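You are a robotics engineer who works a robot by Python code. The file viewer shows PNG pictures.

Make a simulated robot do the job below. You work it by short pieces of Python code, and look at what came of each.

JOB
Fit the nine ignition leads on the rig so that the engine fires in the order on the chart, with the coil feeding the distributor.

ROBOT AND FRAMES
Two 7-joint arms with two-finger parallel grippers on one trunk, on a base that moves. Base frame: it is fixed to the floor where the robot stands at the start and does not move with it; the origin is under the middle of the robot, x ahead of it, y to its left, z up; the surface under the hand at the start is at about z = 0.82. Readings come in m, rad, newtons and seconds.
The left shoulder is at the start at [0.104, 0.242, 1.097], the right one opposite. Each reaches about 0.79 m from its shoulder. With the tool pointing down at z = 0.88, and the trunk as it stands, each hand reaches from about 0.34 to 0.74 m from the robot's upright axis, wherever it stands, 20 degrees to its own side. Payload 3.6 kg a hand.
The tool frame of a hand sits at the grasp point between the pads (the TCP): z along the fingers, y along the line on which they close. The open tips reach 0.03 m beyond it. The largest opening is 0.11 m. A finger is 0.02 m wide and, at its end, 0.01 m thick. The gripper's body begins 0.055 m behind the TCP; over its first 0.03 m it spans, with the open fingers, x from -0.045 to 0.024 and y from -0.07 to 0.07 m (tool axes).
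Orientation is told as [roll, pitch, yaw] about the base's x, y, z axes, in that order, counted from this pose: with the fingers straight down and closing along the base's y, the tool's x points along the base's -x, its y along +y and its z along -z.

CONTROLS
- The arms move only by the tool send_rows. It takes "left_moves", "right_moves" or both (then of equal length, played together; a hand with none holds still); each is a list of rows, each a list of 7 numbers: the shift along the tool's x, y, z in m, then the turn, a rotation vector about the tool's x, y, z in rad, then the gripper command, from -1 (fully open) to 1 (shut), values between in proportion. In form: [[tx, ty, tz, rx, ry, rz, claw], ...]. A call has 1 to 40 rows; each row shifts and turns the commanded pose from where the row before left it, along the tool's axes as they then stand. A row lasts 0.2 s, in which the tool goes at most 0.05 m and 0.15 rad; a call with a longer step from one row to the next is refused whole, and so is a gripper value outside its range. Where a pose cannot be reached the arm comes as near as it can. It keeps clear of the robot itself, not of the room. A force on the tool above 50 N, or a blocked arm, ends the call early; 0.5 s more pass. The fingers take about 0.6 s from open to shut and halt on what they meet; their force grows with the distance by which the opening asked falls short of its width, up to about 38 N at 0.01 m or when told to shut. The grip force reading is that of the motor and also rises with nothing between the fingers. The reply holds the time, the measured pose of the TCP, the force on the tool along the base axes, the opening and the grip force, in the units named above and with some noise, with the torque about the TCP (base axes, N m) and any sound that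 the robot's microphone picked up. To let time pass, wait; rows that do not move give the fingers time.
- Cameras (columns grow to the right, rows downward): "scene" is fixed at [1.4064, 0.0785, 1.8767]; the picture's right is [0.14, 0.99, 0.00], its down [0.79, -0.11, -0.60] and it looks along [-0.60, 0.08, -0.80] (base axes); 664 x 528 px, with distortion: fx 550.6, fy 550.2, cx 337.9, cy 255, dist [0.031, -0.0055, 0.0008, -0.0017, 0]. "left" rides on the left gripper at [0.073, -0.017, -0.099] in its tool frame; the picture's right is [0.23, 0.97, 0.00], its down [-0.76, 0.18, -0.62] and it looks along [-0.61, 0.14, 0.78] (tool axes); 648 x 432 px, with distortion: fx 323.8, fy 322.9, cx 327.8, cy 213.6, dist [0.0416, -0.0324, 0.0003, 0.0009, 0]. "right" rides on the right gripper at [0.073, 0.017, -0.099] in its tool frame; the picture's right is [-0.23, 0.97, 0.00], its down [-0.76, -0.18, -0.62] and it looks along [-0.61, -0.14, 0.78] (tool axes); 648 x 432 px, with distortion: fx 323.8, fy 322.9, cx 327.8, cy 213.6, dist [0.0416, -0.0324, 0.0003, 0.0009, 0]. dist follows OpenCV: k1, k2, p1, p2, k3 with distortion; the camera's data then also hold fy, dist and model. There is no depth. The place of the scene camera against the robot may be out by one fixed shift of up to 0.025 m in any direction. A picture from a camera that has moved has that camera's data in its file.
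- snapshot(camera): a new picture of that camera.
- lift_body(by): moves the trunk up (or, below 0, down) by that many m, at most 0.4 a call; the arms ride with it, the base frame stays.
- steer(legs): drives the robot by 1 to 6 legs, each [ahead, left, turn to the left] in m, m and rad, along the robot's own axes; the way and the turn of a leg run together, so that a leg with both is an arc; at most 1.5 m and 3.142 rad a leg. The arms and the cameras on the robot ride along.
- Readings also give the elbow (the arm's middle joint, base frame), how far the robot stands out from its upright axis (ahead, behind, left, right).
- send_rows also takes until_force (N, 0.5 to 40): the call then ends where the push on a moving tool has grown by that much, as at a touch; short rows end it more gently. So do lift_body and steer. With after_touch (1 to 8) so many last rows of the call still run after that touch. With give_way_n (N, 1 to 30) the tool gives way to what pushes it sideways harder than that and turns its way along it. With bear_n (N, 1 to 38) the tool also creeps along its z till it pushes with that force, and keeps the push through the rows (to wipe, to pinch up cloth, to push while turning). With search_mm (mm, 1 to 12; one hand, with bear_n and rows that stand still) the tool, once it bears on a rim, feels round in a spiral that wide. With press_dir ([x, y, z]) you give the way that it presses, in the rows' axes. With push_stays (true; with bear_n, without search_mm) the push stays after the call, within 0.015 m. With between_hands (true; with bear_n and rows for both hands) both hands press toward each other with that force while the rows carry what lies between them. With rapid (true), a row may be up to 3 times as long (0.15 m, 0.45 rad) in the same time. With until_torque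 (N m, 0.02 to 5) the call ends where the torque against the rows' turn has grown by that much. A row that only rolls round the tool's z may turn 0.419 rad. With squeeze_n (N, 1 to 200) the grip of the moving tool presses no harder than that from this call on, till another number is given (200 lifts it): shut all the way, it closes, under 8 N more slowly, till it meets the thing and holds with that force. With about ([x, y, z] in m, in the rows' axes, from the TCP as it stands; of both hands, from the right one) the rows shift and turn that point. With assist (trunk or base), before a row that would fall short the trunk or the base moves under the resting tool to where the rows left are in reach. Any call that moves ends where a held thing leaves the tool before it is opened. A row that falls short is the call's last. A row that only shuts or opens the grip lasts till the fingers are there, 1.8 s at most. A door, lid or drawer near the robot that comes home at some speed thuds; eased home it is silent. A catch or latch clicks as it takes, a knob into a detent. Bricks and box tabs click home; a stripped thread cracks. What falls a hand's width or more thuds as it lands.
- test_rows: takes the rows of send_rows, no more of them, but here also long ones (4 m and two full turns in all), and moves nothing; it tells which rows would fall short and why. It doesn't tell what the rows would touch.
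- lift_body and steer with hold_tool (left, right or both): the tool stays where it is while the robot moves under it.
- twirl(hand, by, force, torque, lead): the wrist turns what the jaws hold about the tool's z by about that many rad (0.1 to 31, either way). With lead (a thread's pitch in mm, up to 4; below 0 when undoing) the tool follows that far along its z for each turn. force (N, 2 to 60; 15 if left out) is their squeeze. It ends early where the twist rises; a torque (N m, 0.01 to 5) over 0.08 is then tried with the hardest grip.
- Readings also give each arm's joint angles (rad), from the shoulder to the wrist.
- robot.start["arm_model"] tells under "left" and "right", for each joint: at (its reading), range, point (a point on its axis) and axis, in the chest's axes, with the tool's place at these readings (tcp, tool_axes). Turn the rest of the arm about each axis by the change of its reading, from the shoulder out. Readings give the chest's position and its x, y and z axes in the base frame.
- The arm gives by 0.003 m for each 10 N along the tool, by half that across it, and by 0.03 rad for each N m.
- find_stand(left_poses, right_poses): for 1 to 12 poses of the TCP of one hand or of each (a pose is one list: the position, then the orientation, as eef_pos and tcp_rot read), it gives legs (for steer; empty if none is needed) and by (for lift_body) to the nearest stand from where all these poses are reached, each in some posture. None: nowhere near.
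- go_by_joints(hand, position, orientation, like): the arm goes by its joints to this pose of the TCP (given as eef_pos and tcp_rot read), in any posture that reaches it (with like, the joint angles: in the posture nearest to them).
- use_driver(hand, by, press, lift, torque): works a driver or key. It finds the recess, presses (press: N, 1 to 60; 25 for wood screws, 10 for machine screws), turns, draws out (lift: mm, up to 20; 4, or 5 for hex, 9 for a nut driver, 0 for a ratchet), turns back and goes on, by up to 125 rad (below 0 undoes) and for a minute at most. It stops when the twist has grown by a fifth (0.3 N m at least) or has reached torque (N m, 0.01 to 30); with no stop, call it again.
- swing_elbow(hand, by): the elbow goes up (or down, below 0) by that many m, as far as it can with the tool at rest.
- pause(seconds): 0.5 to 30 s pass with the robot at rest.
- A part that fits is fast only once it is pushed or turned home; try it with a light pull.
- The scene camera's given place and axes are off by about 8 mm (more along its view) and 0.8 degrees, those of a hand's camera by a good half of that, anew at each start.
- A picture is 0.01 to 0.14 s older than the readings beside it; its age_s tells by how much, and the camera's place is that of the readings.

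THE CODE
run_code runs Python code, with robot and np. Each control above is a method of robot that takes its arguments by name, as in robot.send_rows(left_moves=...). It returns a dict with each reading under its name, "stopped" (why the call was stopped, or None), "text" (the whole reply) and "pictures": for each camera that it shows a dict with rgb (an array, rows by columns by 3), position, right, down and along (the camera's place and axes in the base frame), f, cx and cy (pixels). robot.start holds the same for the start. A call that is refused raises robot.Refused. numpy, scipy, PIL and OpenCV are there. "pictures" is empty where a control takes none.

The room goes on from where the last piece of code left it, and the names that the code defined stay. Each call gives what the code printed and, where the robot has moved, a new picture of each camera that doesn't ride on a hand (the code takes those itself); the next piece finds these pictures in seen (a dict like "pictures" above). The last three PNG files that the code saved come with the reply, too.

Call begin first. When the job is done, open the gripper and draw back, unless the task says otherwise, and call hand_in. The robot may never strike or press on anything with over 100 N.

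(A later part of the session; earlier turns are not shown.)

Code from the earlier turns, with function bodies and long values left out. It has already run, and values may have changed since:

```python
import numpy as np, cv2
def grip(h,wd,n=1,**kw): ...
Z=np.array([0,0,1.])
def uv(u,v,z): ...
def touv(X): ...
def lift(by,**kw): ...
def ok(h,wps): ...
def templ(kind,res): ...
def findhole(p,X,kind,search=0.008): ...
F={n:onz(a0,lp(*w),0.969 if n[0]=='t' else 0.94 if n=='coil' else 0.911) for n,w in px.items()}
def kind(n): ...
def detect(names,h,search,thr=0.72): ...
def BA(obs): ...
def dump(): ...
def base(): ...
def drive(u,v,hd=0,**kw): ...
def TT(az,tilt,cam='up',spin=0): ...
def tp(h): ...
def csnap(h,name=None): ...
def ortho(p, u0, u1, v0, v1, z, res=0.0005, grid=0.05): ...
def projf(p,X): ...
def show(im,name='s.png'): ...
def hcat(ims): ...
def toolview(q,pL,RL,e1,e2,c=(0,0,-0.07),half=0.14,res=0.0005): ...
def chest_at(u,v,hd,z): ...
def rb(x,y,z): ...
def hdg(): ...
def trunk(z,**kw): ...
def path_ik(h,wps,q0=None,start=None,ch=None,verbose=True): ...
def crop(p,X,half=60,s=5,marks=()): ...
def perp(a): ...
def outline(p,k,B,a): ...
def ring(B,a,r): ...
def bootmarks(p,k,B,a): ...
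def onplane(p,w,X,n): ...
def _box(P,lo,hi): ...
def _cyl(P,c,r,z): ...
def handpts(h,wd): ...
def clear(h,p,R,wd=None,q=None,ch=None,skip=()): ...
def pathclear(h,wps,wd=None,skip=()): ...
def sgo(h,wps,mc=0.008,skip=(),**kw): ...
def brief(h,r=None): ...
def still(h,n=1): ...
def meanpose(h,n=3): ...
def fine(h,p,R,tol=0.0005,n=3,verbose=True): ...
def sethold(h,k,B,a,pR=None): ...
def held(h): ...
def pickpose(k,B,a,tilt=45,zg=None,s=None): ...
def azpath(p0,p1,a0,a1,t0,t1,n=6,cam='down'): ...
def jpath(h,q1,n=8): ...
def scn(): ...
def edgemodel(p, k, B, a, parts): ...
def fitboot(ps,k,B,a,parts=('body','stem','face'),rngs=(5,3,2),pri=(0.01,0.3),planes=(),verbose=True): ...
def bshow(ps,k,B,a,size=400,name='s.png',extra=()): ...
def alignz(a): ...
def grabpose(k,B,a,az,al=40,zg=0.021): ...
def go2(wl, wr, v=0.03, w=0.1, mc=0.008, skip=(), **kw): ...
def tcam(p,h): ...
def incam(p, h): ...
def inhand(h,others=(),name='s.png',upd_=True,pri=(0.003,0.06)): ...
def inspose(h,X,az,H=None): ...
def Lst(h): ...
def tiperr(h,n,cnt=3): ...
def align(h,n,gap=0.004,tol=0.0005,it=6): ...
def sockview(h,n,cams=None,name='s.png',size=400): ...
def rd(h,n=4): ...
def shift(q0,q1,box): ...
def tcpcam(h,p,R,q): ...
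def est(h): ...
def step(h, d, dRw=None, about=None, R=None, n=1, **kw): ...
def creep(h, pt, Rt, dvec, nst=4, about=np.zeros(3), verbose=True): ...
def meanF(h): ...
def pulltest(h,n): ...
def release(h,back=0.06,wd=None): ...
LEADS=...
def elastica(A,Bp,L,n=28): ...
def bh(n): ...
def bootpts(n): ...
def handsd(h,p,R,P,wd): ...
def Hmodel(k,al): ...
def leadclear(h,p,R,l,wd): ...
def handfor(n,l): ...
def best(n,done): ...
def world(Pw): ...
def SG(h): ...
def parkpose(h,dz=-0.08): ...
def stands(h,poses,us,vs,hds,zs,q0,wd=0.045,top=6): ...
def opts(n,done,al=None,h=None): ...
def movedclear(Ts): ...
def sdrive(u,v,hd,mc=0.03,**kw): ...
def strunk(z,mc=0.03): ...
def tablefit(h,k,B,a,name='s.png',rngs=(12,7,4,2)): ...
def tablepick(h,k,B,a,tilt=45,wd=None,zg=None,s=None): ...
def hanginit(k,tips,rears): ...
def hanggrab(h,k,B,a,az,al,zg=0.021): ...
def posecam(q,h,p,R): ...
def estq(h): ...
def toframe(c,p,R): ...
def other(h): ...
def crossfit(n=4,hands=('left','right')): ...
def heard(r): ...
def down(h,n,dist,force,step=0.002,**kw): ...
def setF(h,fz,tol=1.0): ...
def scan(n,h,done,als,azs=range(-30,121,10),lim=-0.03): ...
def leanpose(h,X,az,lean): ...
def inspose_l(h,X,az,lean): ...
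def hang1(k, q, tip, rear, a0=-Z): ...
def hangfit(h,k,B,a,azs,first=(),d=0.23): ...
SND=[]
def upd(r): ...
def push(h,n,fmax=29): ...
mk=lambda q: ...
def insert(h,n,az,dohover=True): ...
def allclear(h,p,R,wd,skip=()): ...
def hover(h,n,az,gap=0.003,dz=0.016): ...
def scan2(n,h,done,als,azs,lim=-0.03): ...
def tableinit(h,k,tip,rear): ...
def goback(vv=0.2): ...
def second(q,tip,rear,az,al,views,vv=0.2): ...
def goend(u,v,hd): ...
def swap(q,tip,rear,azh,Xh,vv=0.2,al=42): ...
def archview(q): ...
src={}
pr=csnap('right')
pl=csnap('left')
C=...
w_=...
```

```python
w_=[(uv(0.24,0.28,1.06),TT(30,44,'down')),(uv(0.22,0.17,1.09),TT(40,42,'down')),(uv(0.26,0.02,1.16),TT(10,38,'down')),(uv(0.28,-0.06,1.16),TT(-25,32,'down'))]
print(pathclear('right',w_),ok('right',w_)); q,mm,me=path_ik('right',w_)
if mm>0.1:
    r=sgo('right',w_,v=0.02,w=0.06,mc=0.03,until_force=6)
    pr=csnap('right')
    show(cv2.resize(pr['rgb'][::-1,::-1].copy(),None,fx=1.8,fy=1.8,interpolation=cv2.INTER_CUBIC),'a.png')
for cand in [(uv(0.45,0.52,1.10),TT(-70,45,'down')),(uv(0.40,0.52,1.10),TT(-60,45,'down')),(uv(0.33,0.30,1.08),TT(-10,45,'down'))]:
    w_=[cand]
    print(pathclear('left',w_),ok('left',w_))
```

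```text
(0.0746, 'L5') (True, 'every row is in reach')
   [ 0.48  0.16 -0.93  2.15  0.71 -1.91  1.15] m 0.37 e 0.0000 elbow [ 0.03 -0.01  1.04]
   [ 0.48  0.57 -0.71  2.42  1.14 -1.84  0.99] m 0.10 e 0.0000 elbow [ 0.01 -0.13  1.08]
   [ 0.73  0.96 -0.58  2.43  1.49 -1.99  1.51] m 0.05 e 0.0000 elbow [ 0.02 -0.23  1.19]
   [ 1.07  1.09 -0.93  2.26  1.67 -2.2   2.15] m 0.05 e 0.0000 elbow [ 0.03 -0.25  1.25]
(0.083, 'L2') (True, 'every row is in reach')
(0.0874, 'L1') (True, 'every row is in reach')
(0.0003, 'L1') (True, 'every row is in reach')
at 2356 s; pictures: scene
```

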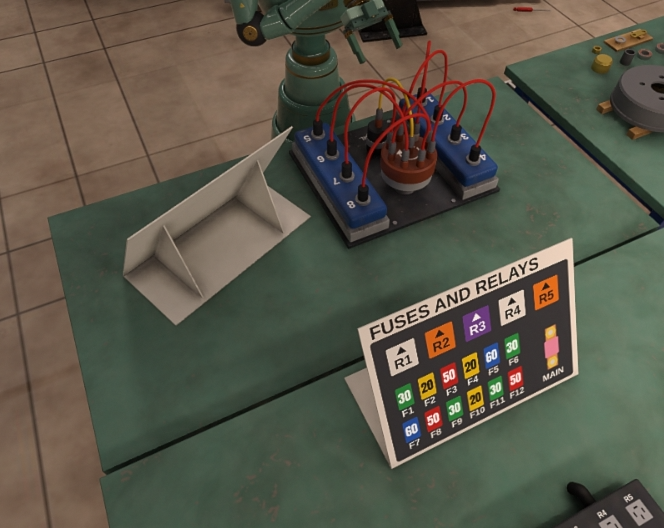

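```python
w_=[(uv(0.24,0.28,1.06),TT(30,44,'down')),(uv(0.245,0.17,1.10),TT(35,42,'down')),(uv(0.29,0.02,1.16),TT(5,36,'down')),(uv(0.30,-0.06,1.16),TT(-25,32,'down'))]
print(pathclear('right',w_),ok('right',w_)); q,mm,me=path_ik('right',w_)
if mm>0.08:
    r=sgo('right',w_,v=0.02,w=0.06,mc=0.03,until_force=6)
    pr=csnap('right')
    show(cv2.resize(pr['rgb'][::-1,::-1].copy(),None,fx=1.8,fy=1.8,interpolation=cv2.INTER_CUBIC),'a.png')
r=sgo('left',[(uv(0.45,0.52,1.10),TT(-70,45,'down'))],v=0.02,w=0.06,mc=0.03,until_force=6)
pl=csnap('left')
show(cv2.resize(pl['rgb'][::-1,::-1].copy(),None,fx=1.8,fy=1.8,interpolation=cv2.INTER_CUBIC),'b.png')
```

```text
(0.0595, 'L5') (True, 'every row is in reach')
   [ 0.48  0.16 -0.93  2.15  0.71 -1.91  1.15] m 0.37 e 0.0000 elbow [ 0.03 -0.01  1.04]
   [ 0.53  0.5  -0.69  2.36  1.15 -1.92  1.07] m 0.15 e 0.0000 elbow [ 0.03 -0.12  1.08]
   [ 0.82  0.88 -0.65  2.3   1.52 -2.09  1.6 ] m 0.14 e 0.0000 elbow [ 0.05 -0.21  1.18]
   [ 1.06  1.03 -0.89  2.18  1.65 -2.21  2.1 ] m 0.14 e 0.0000 elbow [ 0.04 -0.24  1.24]
right t 2372.3 uvz [ 0.2983 -0.0607  1.1597] az -25 tilt 32 F [-0.3 -0.1 -0.1] w 0.1104 gf 0.0 q [ 0.8  0.9 -0.6  2.2  1.7 -2.5  2.1] 
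left t 2380.5 uvz [0.4474 0.5207 1.1016] az -70 tilt 45 F [-0.5  0.1 -0.4] w 0.1101 gf 0.0 q [ 1.5  0.8 -1.7  1.1  2.7 -1.2 -0.9]
at 2380 s; pictures: scene, a.png, b.png
```

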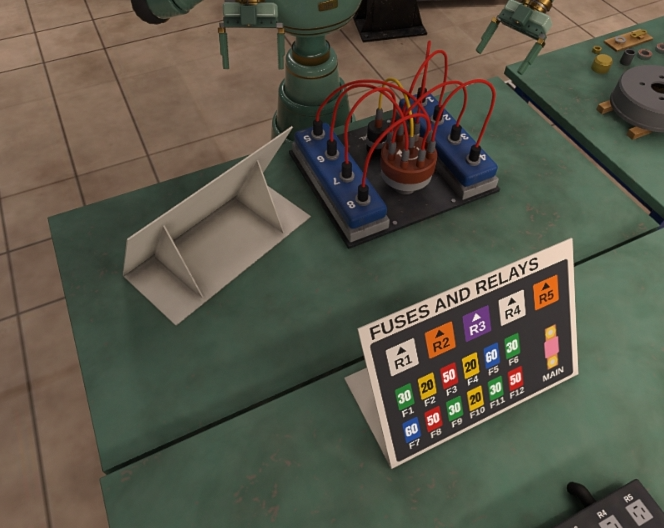

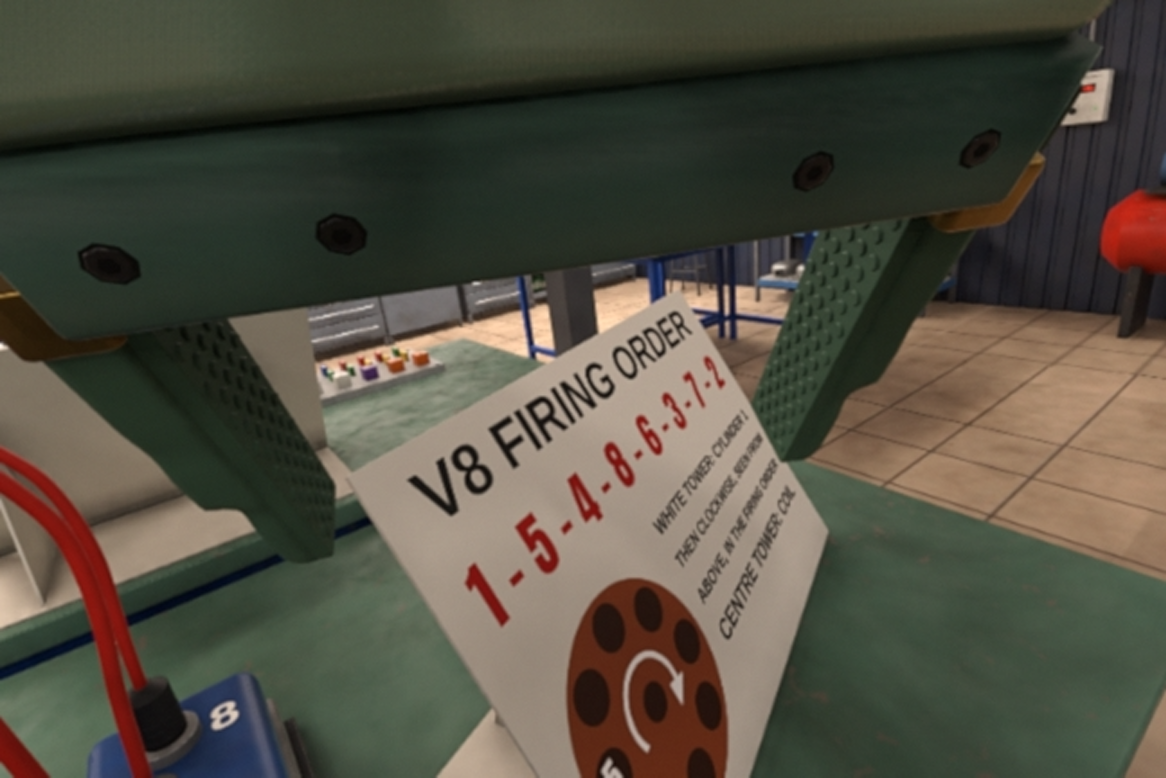

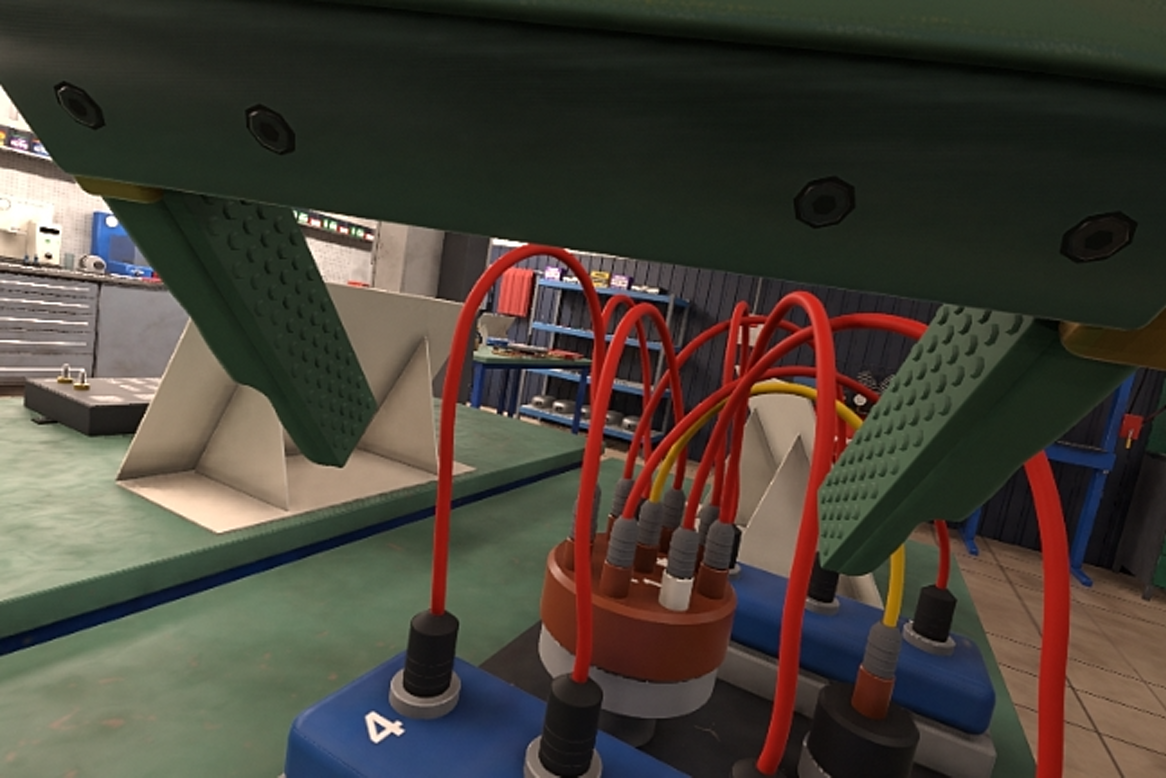

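```python
for i in range(8):
    d=F['t%d'%i]-F['tc']; print(i,round(np.degrees(np.arctan2(d[1],d[0])),1),[ (k,v[1]) for k,v in LEADS.items() if v[0]=='t%d'%i],touv(F['t%d'%i]).round(3))
# level views with the left camera
def camof(h,p,R): return p+R@np.array([0.073,-0.017 if h=='left' else 0.017,-0.099])
for az_,d_ in [(-90,0.20),(-75,0.2),(-105,0.2),(-120,0.2)]:
    for tilt in (50,):
        R=TT(az_,tilt,'down'); hz_=uv(np.cos(np.radians(az_)),np.sin(np.radians(az_)),0)
        c=F['tc']-hz_*0.28+Z*0.012; p=c-R@np.array([0.073,-0.017,-0.099])
        print(az_,touv(p).round(3),pathclear('left',[(p,R)]),ok('left',[(p,R)])[1][:90])
```

```text
0 153.5 [('L1', 'w1')] [0.487 0.267 0.97 ]
1 108.5 [('L5', 'w5')] [0.522 0.283 0.97 ]
2 63.5 [('L4', 'w4')] [0.558 0.269 0.97 ]
3 18.5 [('L8', 'w8')] [0.573 0.234 0.97 ]
4 -26.6 [('L6', 'w6')] [0.559 0.198 0.97 ]
5 -71.5 [('L3', 'w3')] [0.524 0.183 0.97 ]
6 -116.5 [('L7', 'w7')] [0.489 0.197 0.97 ]
7 -161.5 [('L2', 'w2')] [0.473 0.232 0.97 ]
-90 [0.54  0.39  0.974] (-0.0004, 'L4') left hand would fall short: row 2, 3 (row 2: the arm is stretched; short by 0.053 m and 0.
-75 [0.499 0.389 0.974] (-0.0001, 'boot_w4') left hand would fall short: row 2 (row 2: the arm is stretched; short by 0.042 m and 0.035
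-105 [0.58  0.38  0.974] (-0.0016, 'L3') left hand would fall short: row 1, 2, 3 (row 1: the arm is stretched; short by 0.016 m and
-120 [0.617 0.36  0.974] (-0.0008, 'L4') left hand would fall short: row 1, 2, 3 (row 1: the arm is stretched; short by 0.035 m and
at 2380 s; pictures: scene
```

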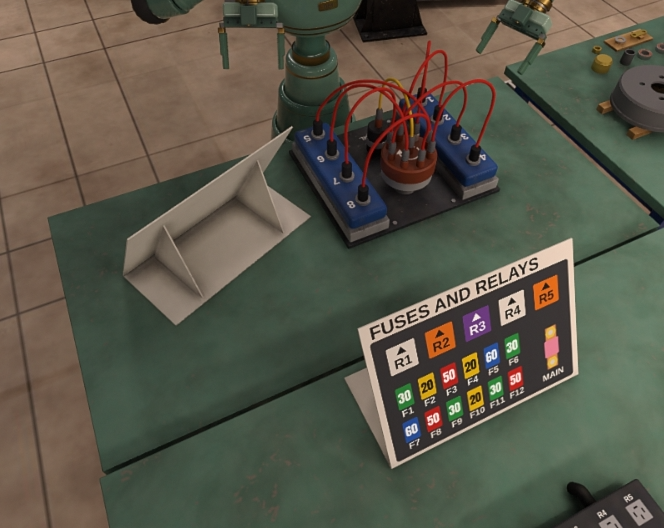

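```python
ims=[crop(pl,F['tc']+Z*0.005,70,5)[::-1,::-1]]
for cand in [(uv(0.46,0.49,1.00),TT(-76,55,'down')),(uv(0.46,0.50,1.02),TT(-72,52,'down')),(uv(0.45,0.51,1.04),TT(-70,50,'down'))]:
    c=pathclear('left',[cand]); o=ok('left',[cand]); print(c,o[1][:80])
    if c[0]>0.035 and o[0]:
        sgo('left',[cand],v=0.015,w=0.05,mc=0.03,until_force=5); p2=csnap('left'); ims.append(crop(p2,F['tc']+Z*0.005,70,5)[::-1,::-1]); break
show(hcat(ims),'a.png')
show(cv2.resize(p2['rgb'][::-1,::-1].copy(),None,fx=1.8,fy=1.8,interpolation=cv2.INTER_CUBIC),'b.png')
```

```text
(0.0535, 'L2') every row is in reach
left t 2385.4 uvz [0.4622 0.4887 1.    ] az -76 tilt 55 F [0.  0.1 1. ] w 0.1101 gf 0.1 q [ 1.1  0.4 -0.9  0.4  2.4 -1.5 -1.2]
at 2385 s; pictures: scene, a.png, b.png
```

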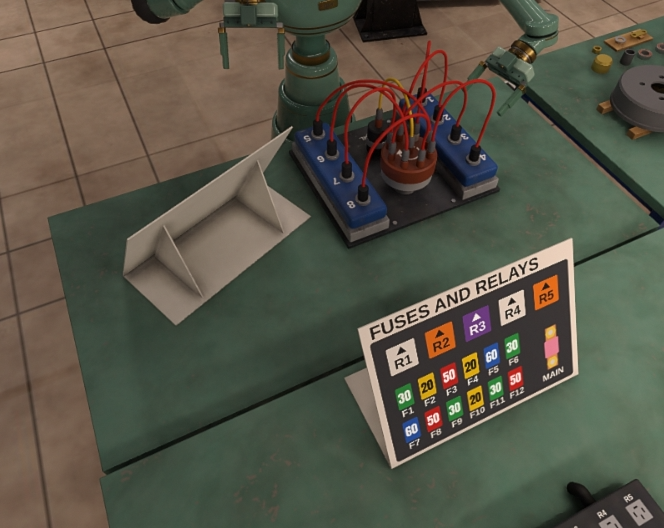

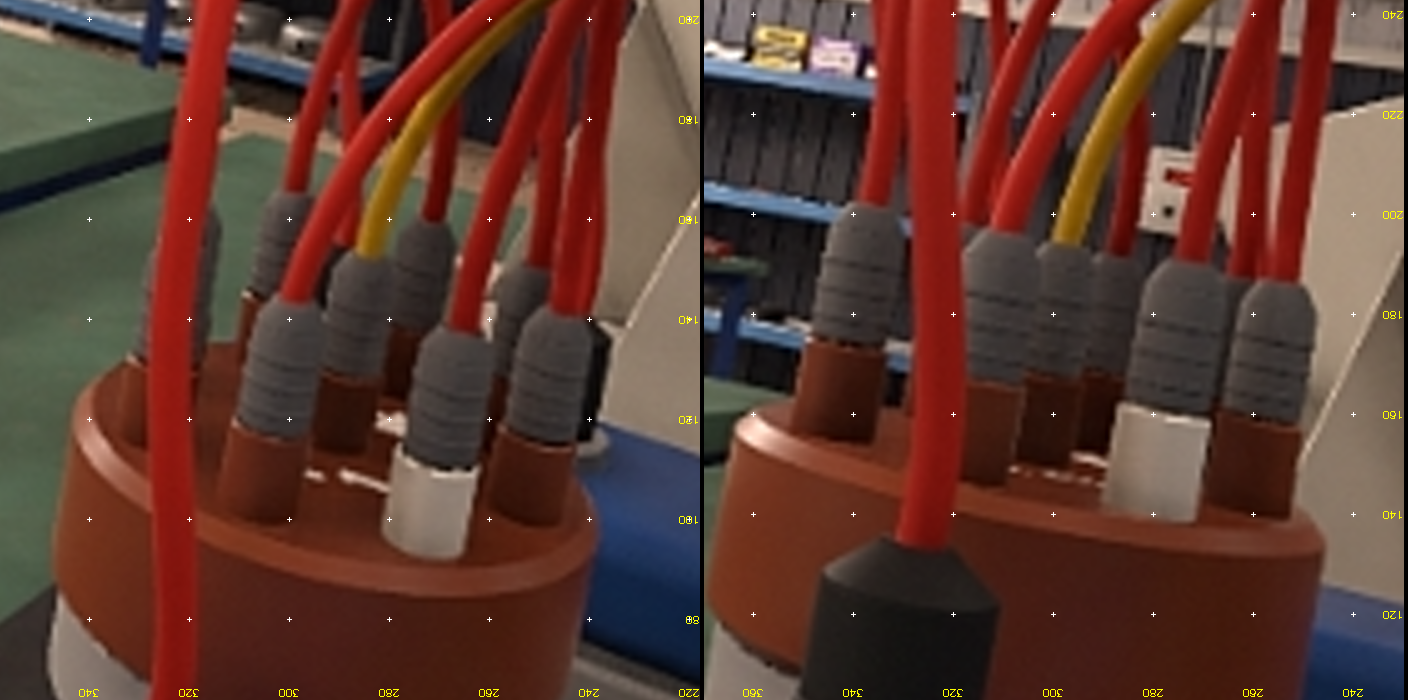

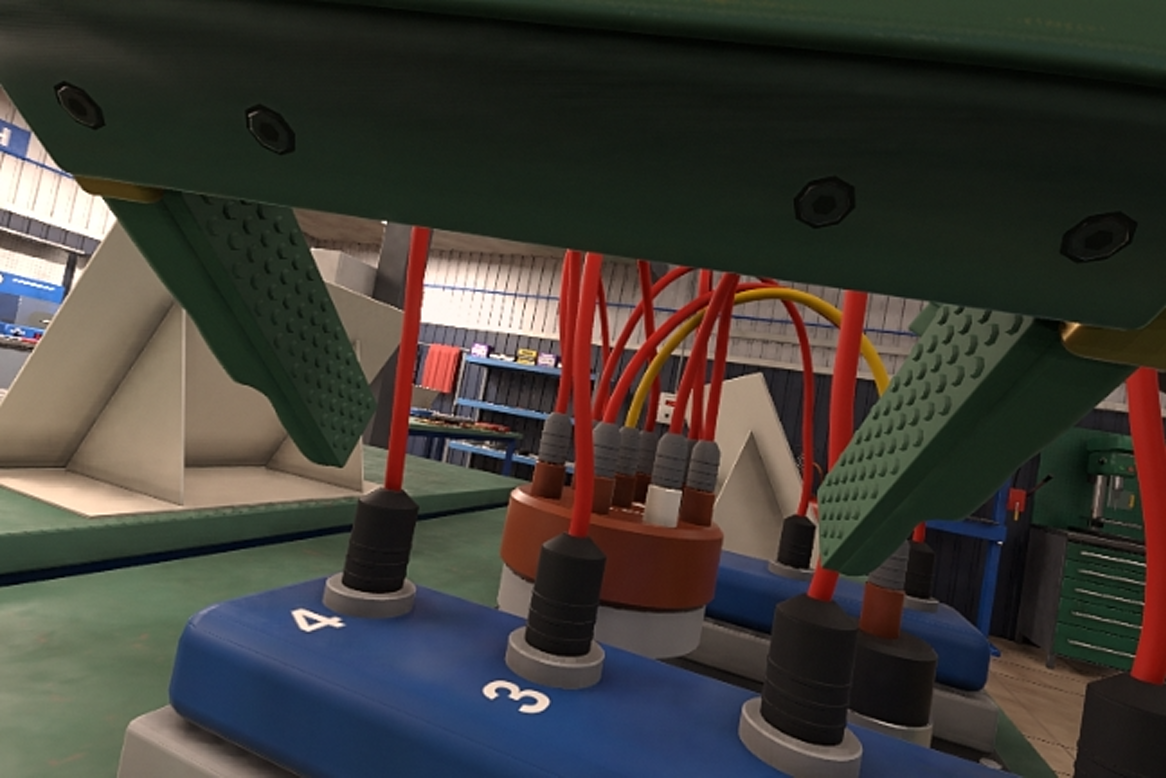

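```python
w0=[(uv(0.44,0.53,1.10),TT(-70,45,'down')),(uv(0.42,0.52,1.24),TT(-60,30,'down'))]
for cand in [(uv(0.44,0.36,1.28),TT(-50,0,'down')),(uv(0.45,0.33,1.27),TT(-50,-8,'down')),(uv(0.43,0.38,1.27),TT(-55,5,'down'))]:
    w_=w0+[cand]; c=pathclear('left',w_); o=ok('left',w_); print(c,o[1][:120]); path_ik('left',w_)
```

```text
(0.0563, 'L2') every row is in reach
   [ 1.13  0.72 -0.89  1.08  2.21 -1.51 -0.64] m 0.58 e 0.0000 elbow [0.11 0.69 1.22]
   [ 1.49  0.77 -1.04  1.32  2.2  -1.83  0.05] m 0.58 e 0.0000 elbow [0.12 0.7  1.3 ]
   [ 1.84 -0.01 -1.37  0.48  2.37 -2.35  0.51] m 0.39 e 0.0000 elbow [0.18 0.47 1.39]
(0.0563, 'L2') left hand would fall short: row 7 (row 7: the arm is stretched; short by 0.03 m and 0.105 rad; no clear posture reaches 
   [ 1.13  0.72 -0.89  1.08  2.21 -1.51 -0.64] m 0.58 e 0.0000 elbow [0.11 0.69 1.22]
   [ 1.49  0.77 -1.04  1.32  2.2  -1.83  0.05] m 0.58 e 0.0000 elbow [0.12 0.7  1.3 ]
   [ 1.83 -0.26 -0.62  0.1   1.41 -2.35  0.29] m 0.07 e 0.0596 elbow [0.17 0.4  1.4 ]
(0.0563, 'L2') every row is in reach
   [ 1.13  0.72 -0.89  1.08  2.21 -1.51 -0.64] m 0.58 e 0.0000 elbow [0.11 0.69 1.22]
   [ 1.49  0.77 -1.04  1.32  2.2  -1.83  0.05] m 0.58 e 0.0000 elbow [0.12 0.7  1.3 ]
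   [ 1.8   0.22 -1.37  0.87  2.36 -2.22  0.5 ] m 0.50 e 0.0000 elbow [0.19 0.54 1.38]
at 2385 s; pictures: scene
```

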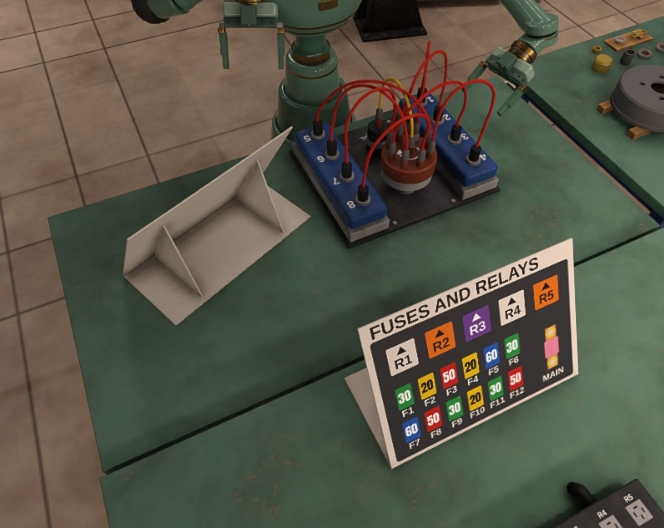

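```python
w_=w0+[(uv(0.44,0.36,1.28),TT(-50,0,'down'))]
r=sgo('left',w_,v=0.02,w=0.06,mc=0.03,until_force=5)
p3=csnap('left')
im=cv2.resize(p3['rgb'][::-1,::-1].copy(),None,fx=2,fy=2,interpolation=cv2.INTER_CUBIC)
show(im,'a.png')
sc=scn() if False else None
```

```text
left t 2402.7 uvz [0.4387 0.3604 1.2809] az -140 tilt 0 F [ 0.9  0.  -0.5] w 0.1101 gf 0.0 q [ 1.9  0.  -1.5  0.5  2.5 -2.3  0.5]
at 2403 s; pictures: scene, a.png
```

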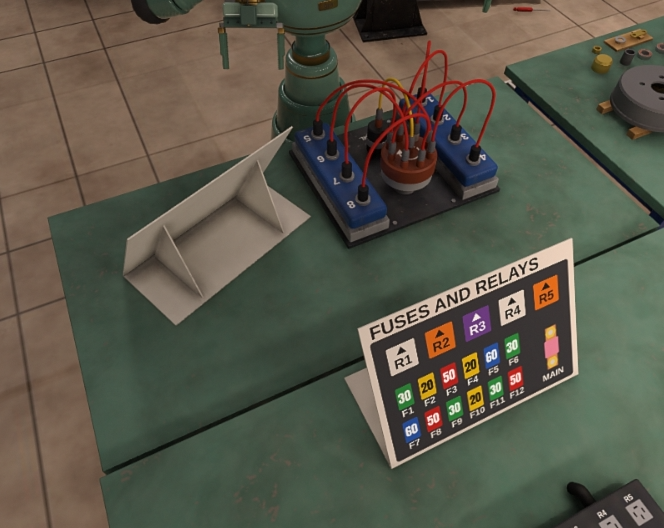

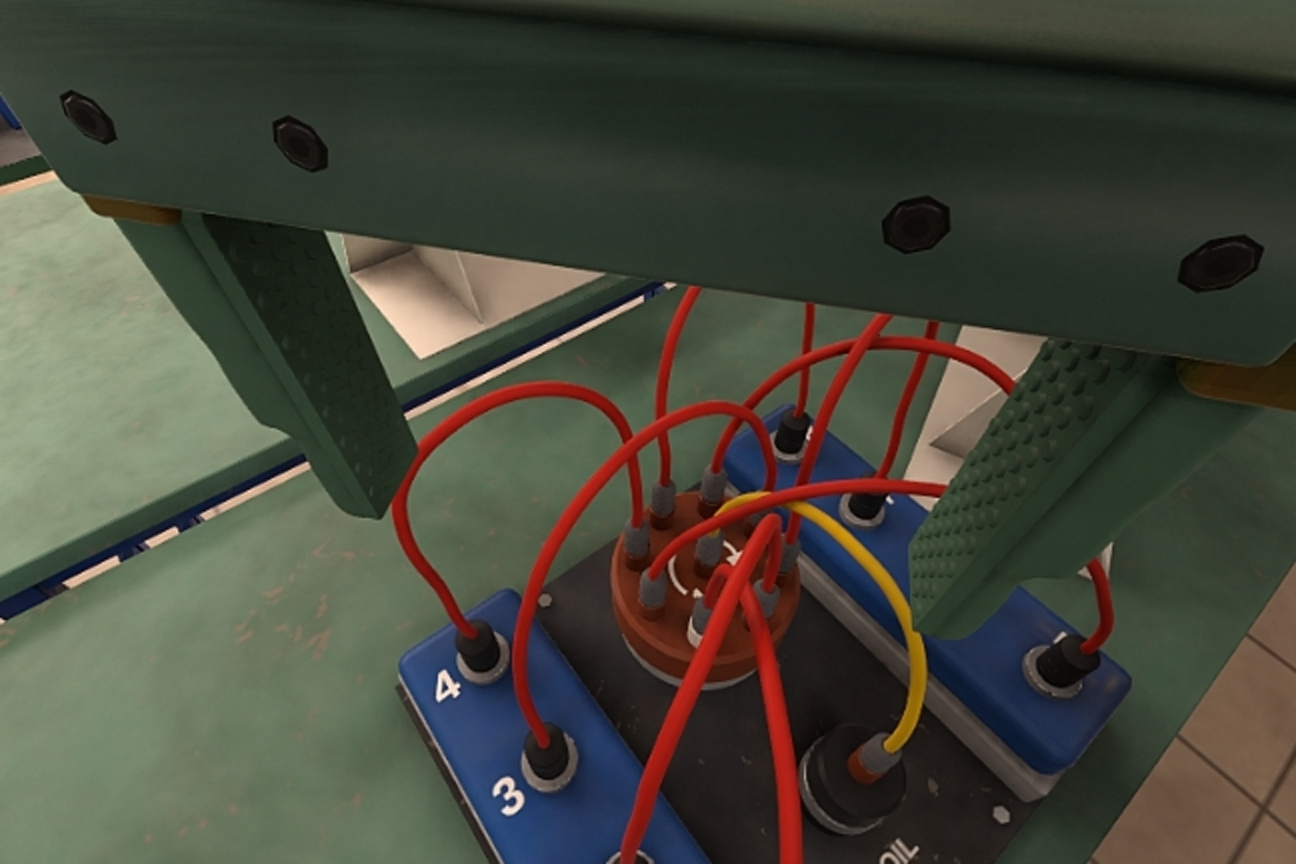

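```python
wl_=[(uv(0.38,0.48,1.28),TT(-40,20,'down')),(uv(0.29,0.56,1.27),TT(-20,35,'down'))]
wr_=[(uv(0.27,-0.06,1.25),TT(-5,40,'down'))]
for h,w_ in (('left',wl_),('right',wr_)):
    print(h,pathclear(h,w_),ok(h,w_)); q,mm,me=path_ik(h,w_)
    if ok(h,w_)[0] and mm>0.03: sgo(h,w_,v=0.02,w=0.06,mc=0.03,until_force=6)
r=upd(robot.pause(seconds=3)); print(SND[-2:]); print(r['text'][:900])
now=robot.snapshot(camera='scene')['pictures']['scene']['rgb']; st=robot.start['pictures']['scene']['rgb']
d=np.clip(np.abs(cv2.GaussianBlur(now,(3,3),0).astype(int)-cv2.GaussianBlur(st,(3,3),0)).max(2)*4,0,255).astype(np.uint8)
show(hcat([st,now,np.dstack([d]*3)]),'a.png')
show(cv2.resize(now[30:250,280:510].copy(),None,fx=4.5,fy=4.5,interpolation=cv2.INTER_CUBIC),'b.png')
```

```text
left (0.113, 'L2') (True, 'every row is in reach')
   [ 1.8   0.77 -1.38  1.54  2.25 -1.86  0.69] m 0.49 e 0.0000 elbow [0.12 0.7  1.37]
   [ 1.72  1.29 -1.3   2.14  1.96 -1.58  1.  ] m 0.37 e 0.0000 elbow [-0.01  0.79  1.34]
left t 2413.3 uvz [0.2904 0.5626 1.2669] az -21 tilt 35 F [-0.8 -0.2  0.6] w 0.1101 gf 0.2 q [ 1.8  1.3 -1.4  2.1  1.9 -1.5  1. ] 
right (0.1237, 'chart') (True, 'every row is in reach')
   [ 0.92  1.08 -0.43  2.35  1.83 -2.24  1.74] m 0.17 e 0.0000 elbow [ 0.02 -0.25  1.24]
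right t 2417.5 uvz [ 0.2692 -0.0594  1.2495] az -5 tilt 40 F [-0.6 -1.3  0.4] w 0.1104 gf 0.1 q [ 0.9  1.  -0.4  2.3  1.9 -2.3  1.8] 
[(2264.5, 'heard: snap'), (2331.2, 'heard: snap')]
time_s: 2420.5
left_eef_pos: [0.1092, 0.6236, 1.2669]
left_tcp_rot: [-0.006, -0.613, -0.049]
left_contact_force: [0.3, 0.0, -0.2]
left_mean force: [-0.01, -0.03, 0.14]
left_wrist_torque: [0.0, 0.02, -0.01]
left_width: 0.1101
left_gripper_force: 0.2
left_joint angles: [1.782, 1.304, -1.389, 2.142, 1.944, -1.532, 0.969]
left_elbow: [-0.2498, 0.7557, 1.3445]
right_eef_pos: [0.2747, 0.0237, 1.2494]
right_tcp_rot: [-0.003, -0.696, 0.214]
right_contact_force: [-0.7, 0.3, 0.0]
right_mean force: [-0.16, 0.02, -0.07]
right_wrist_torque: [-0.03, 0.01, -0.01]
right_width: 0.1104
right_gripper_force: 0.0
right_joint angles: [0.874, 1.026, -0.363, 2.349, 1.871, -2.347, 1.784]
right_elbow: [0.095, -0.2277, 1.2238]
trunk travel left (down, up): [-0.435, 0.328]
robot x, y, heading: [-0.2308, 0.199, 0.308]
stands out: [0.496, 0.317, 0.603, 0.581]
chest position: [-0.2104, 0.2054, 1.3223]
chest axes: [[0.
at 2421 s; pictures: scene, b.png
```

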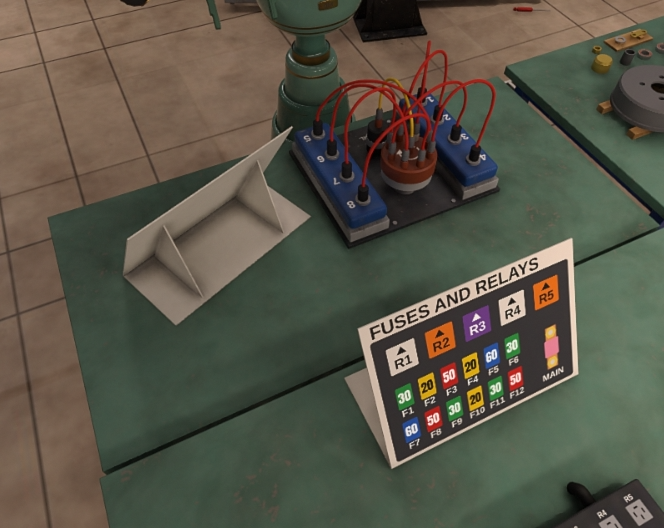

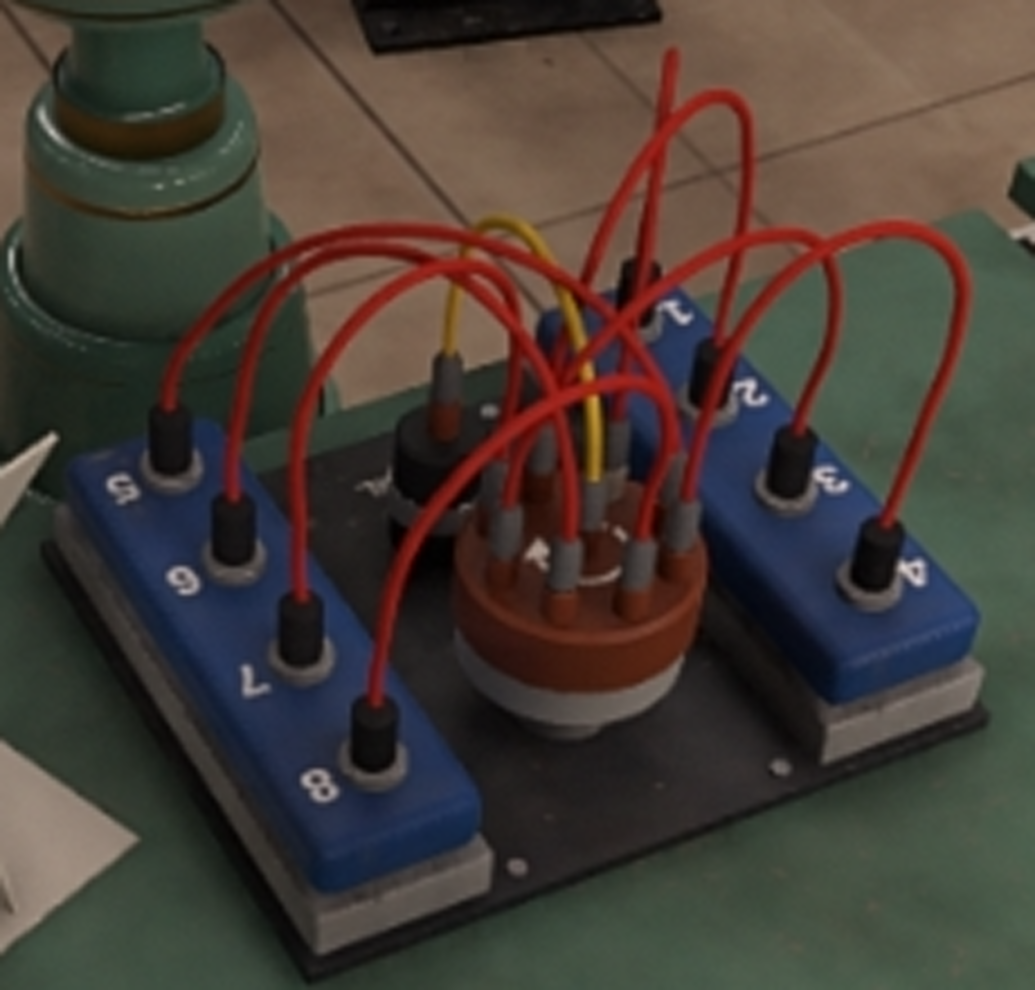

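View /workdir/runs/start0/a.png

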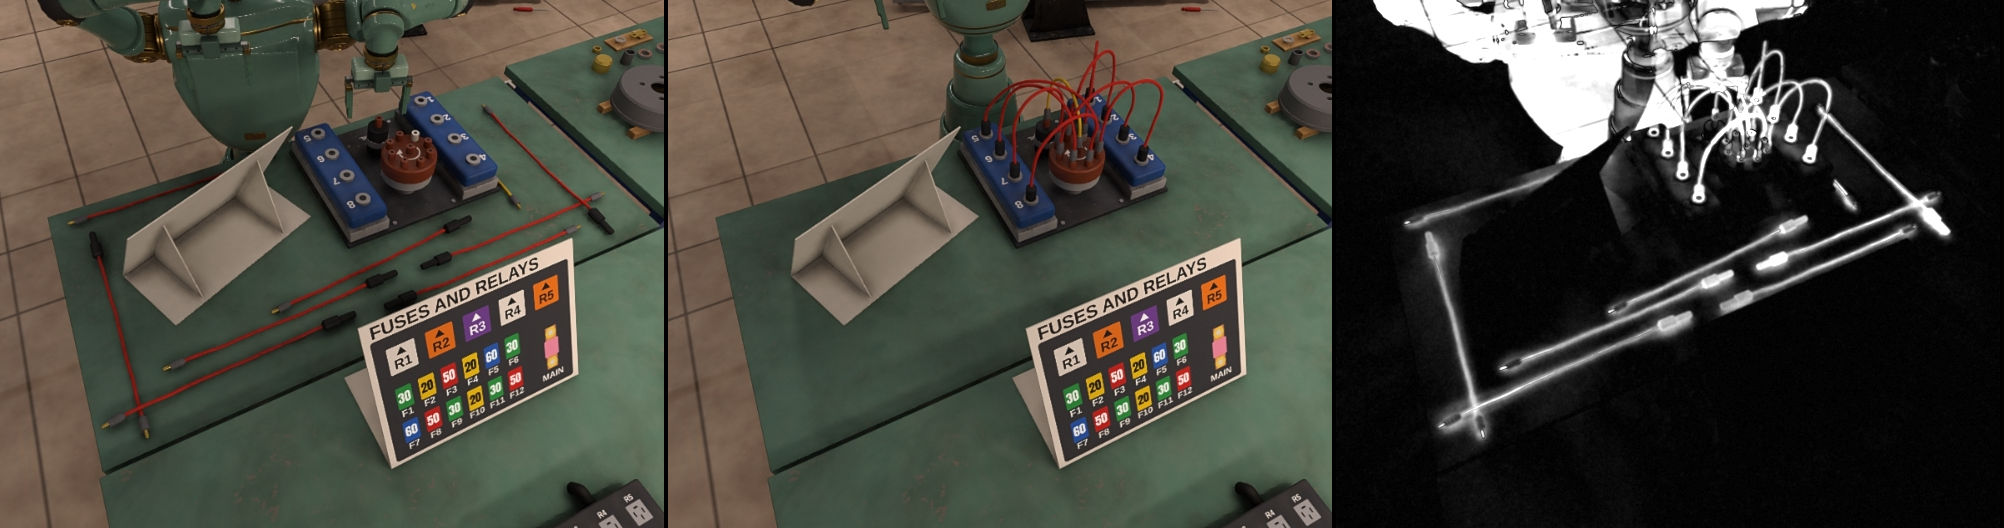

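Request:
hand_in()

```text
Handed in.
```

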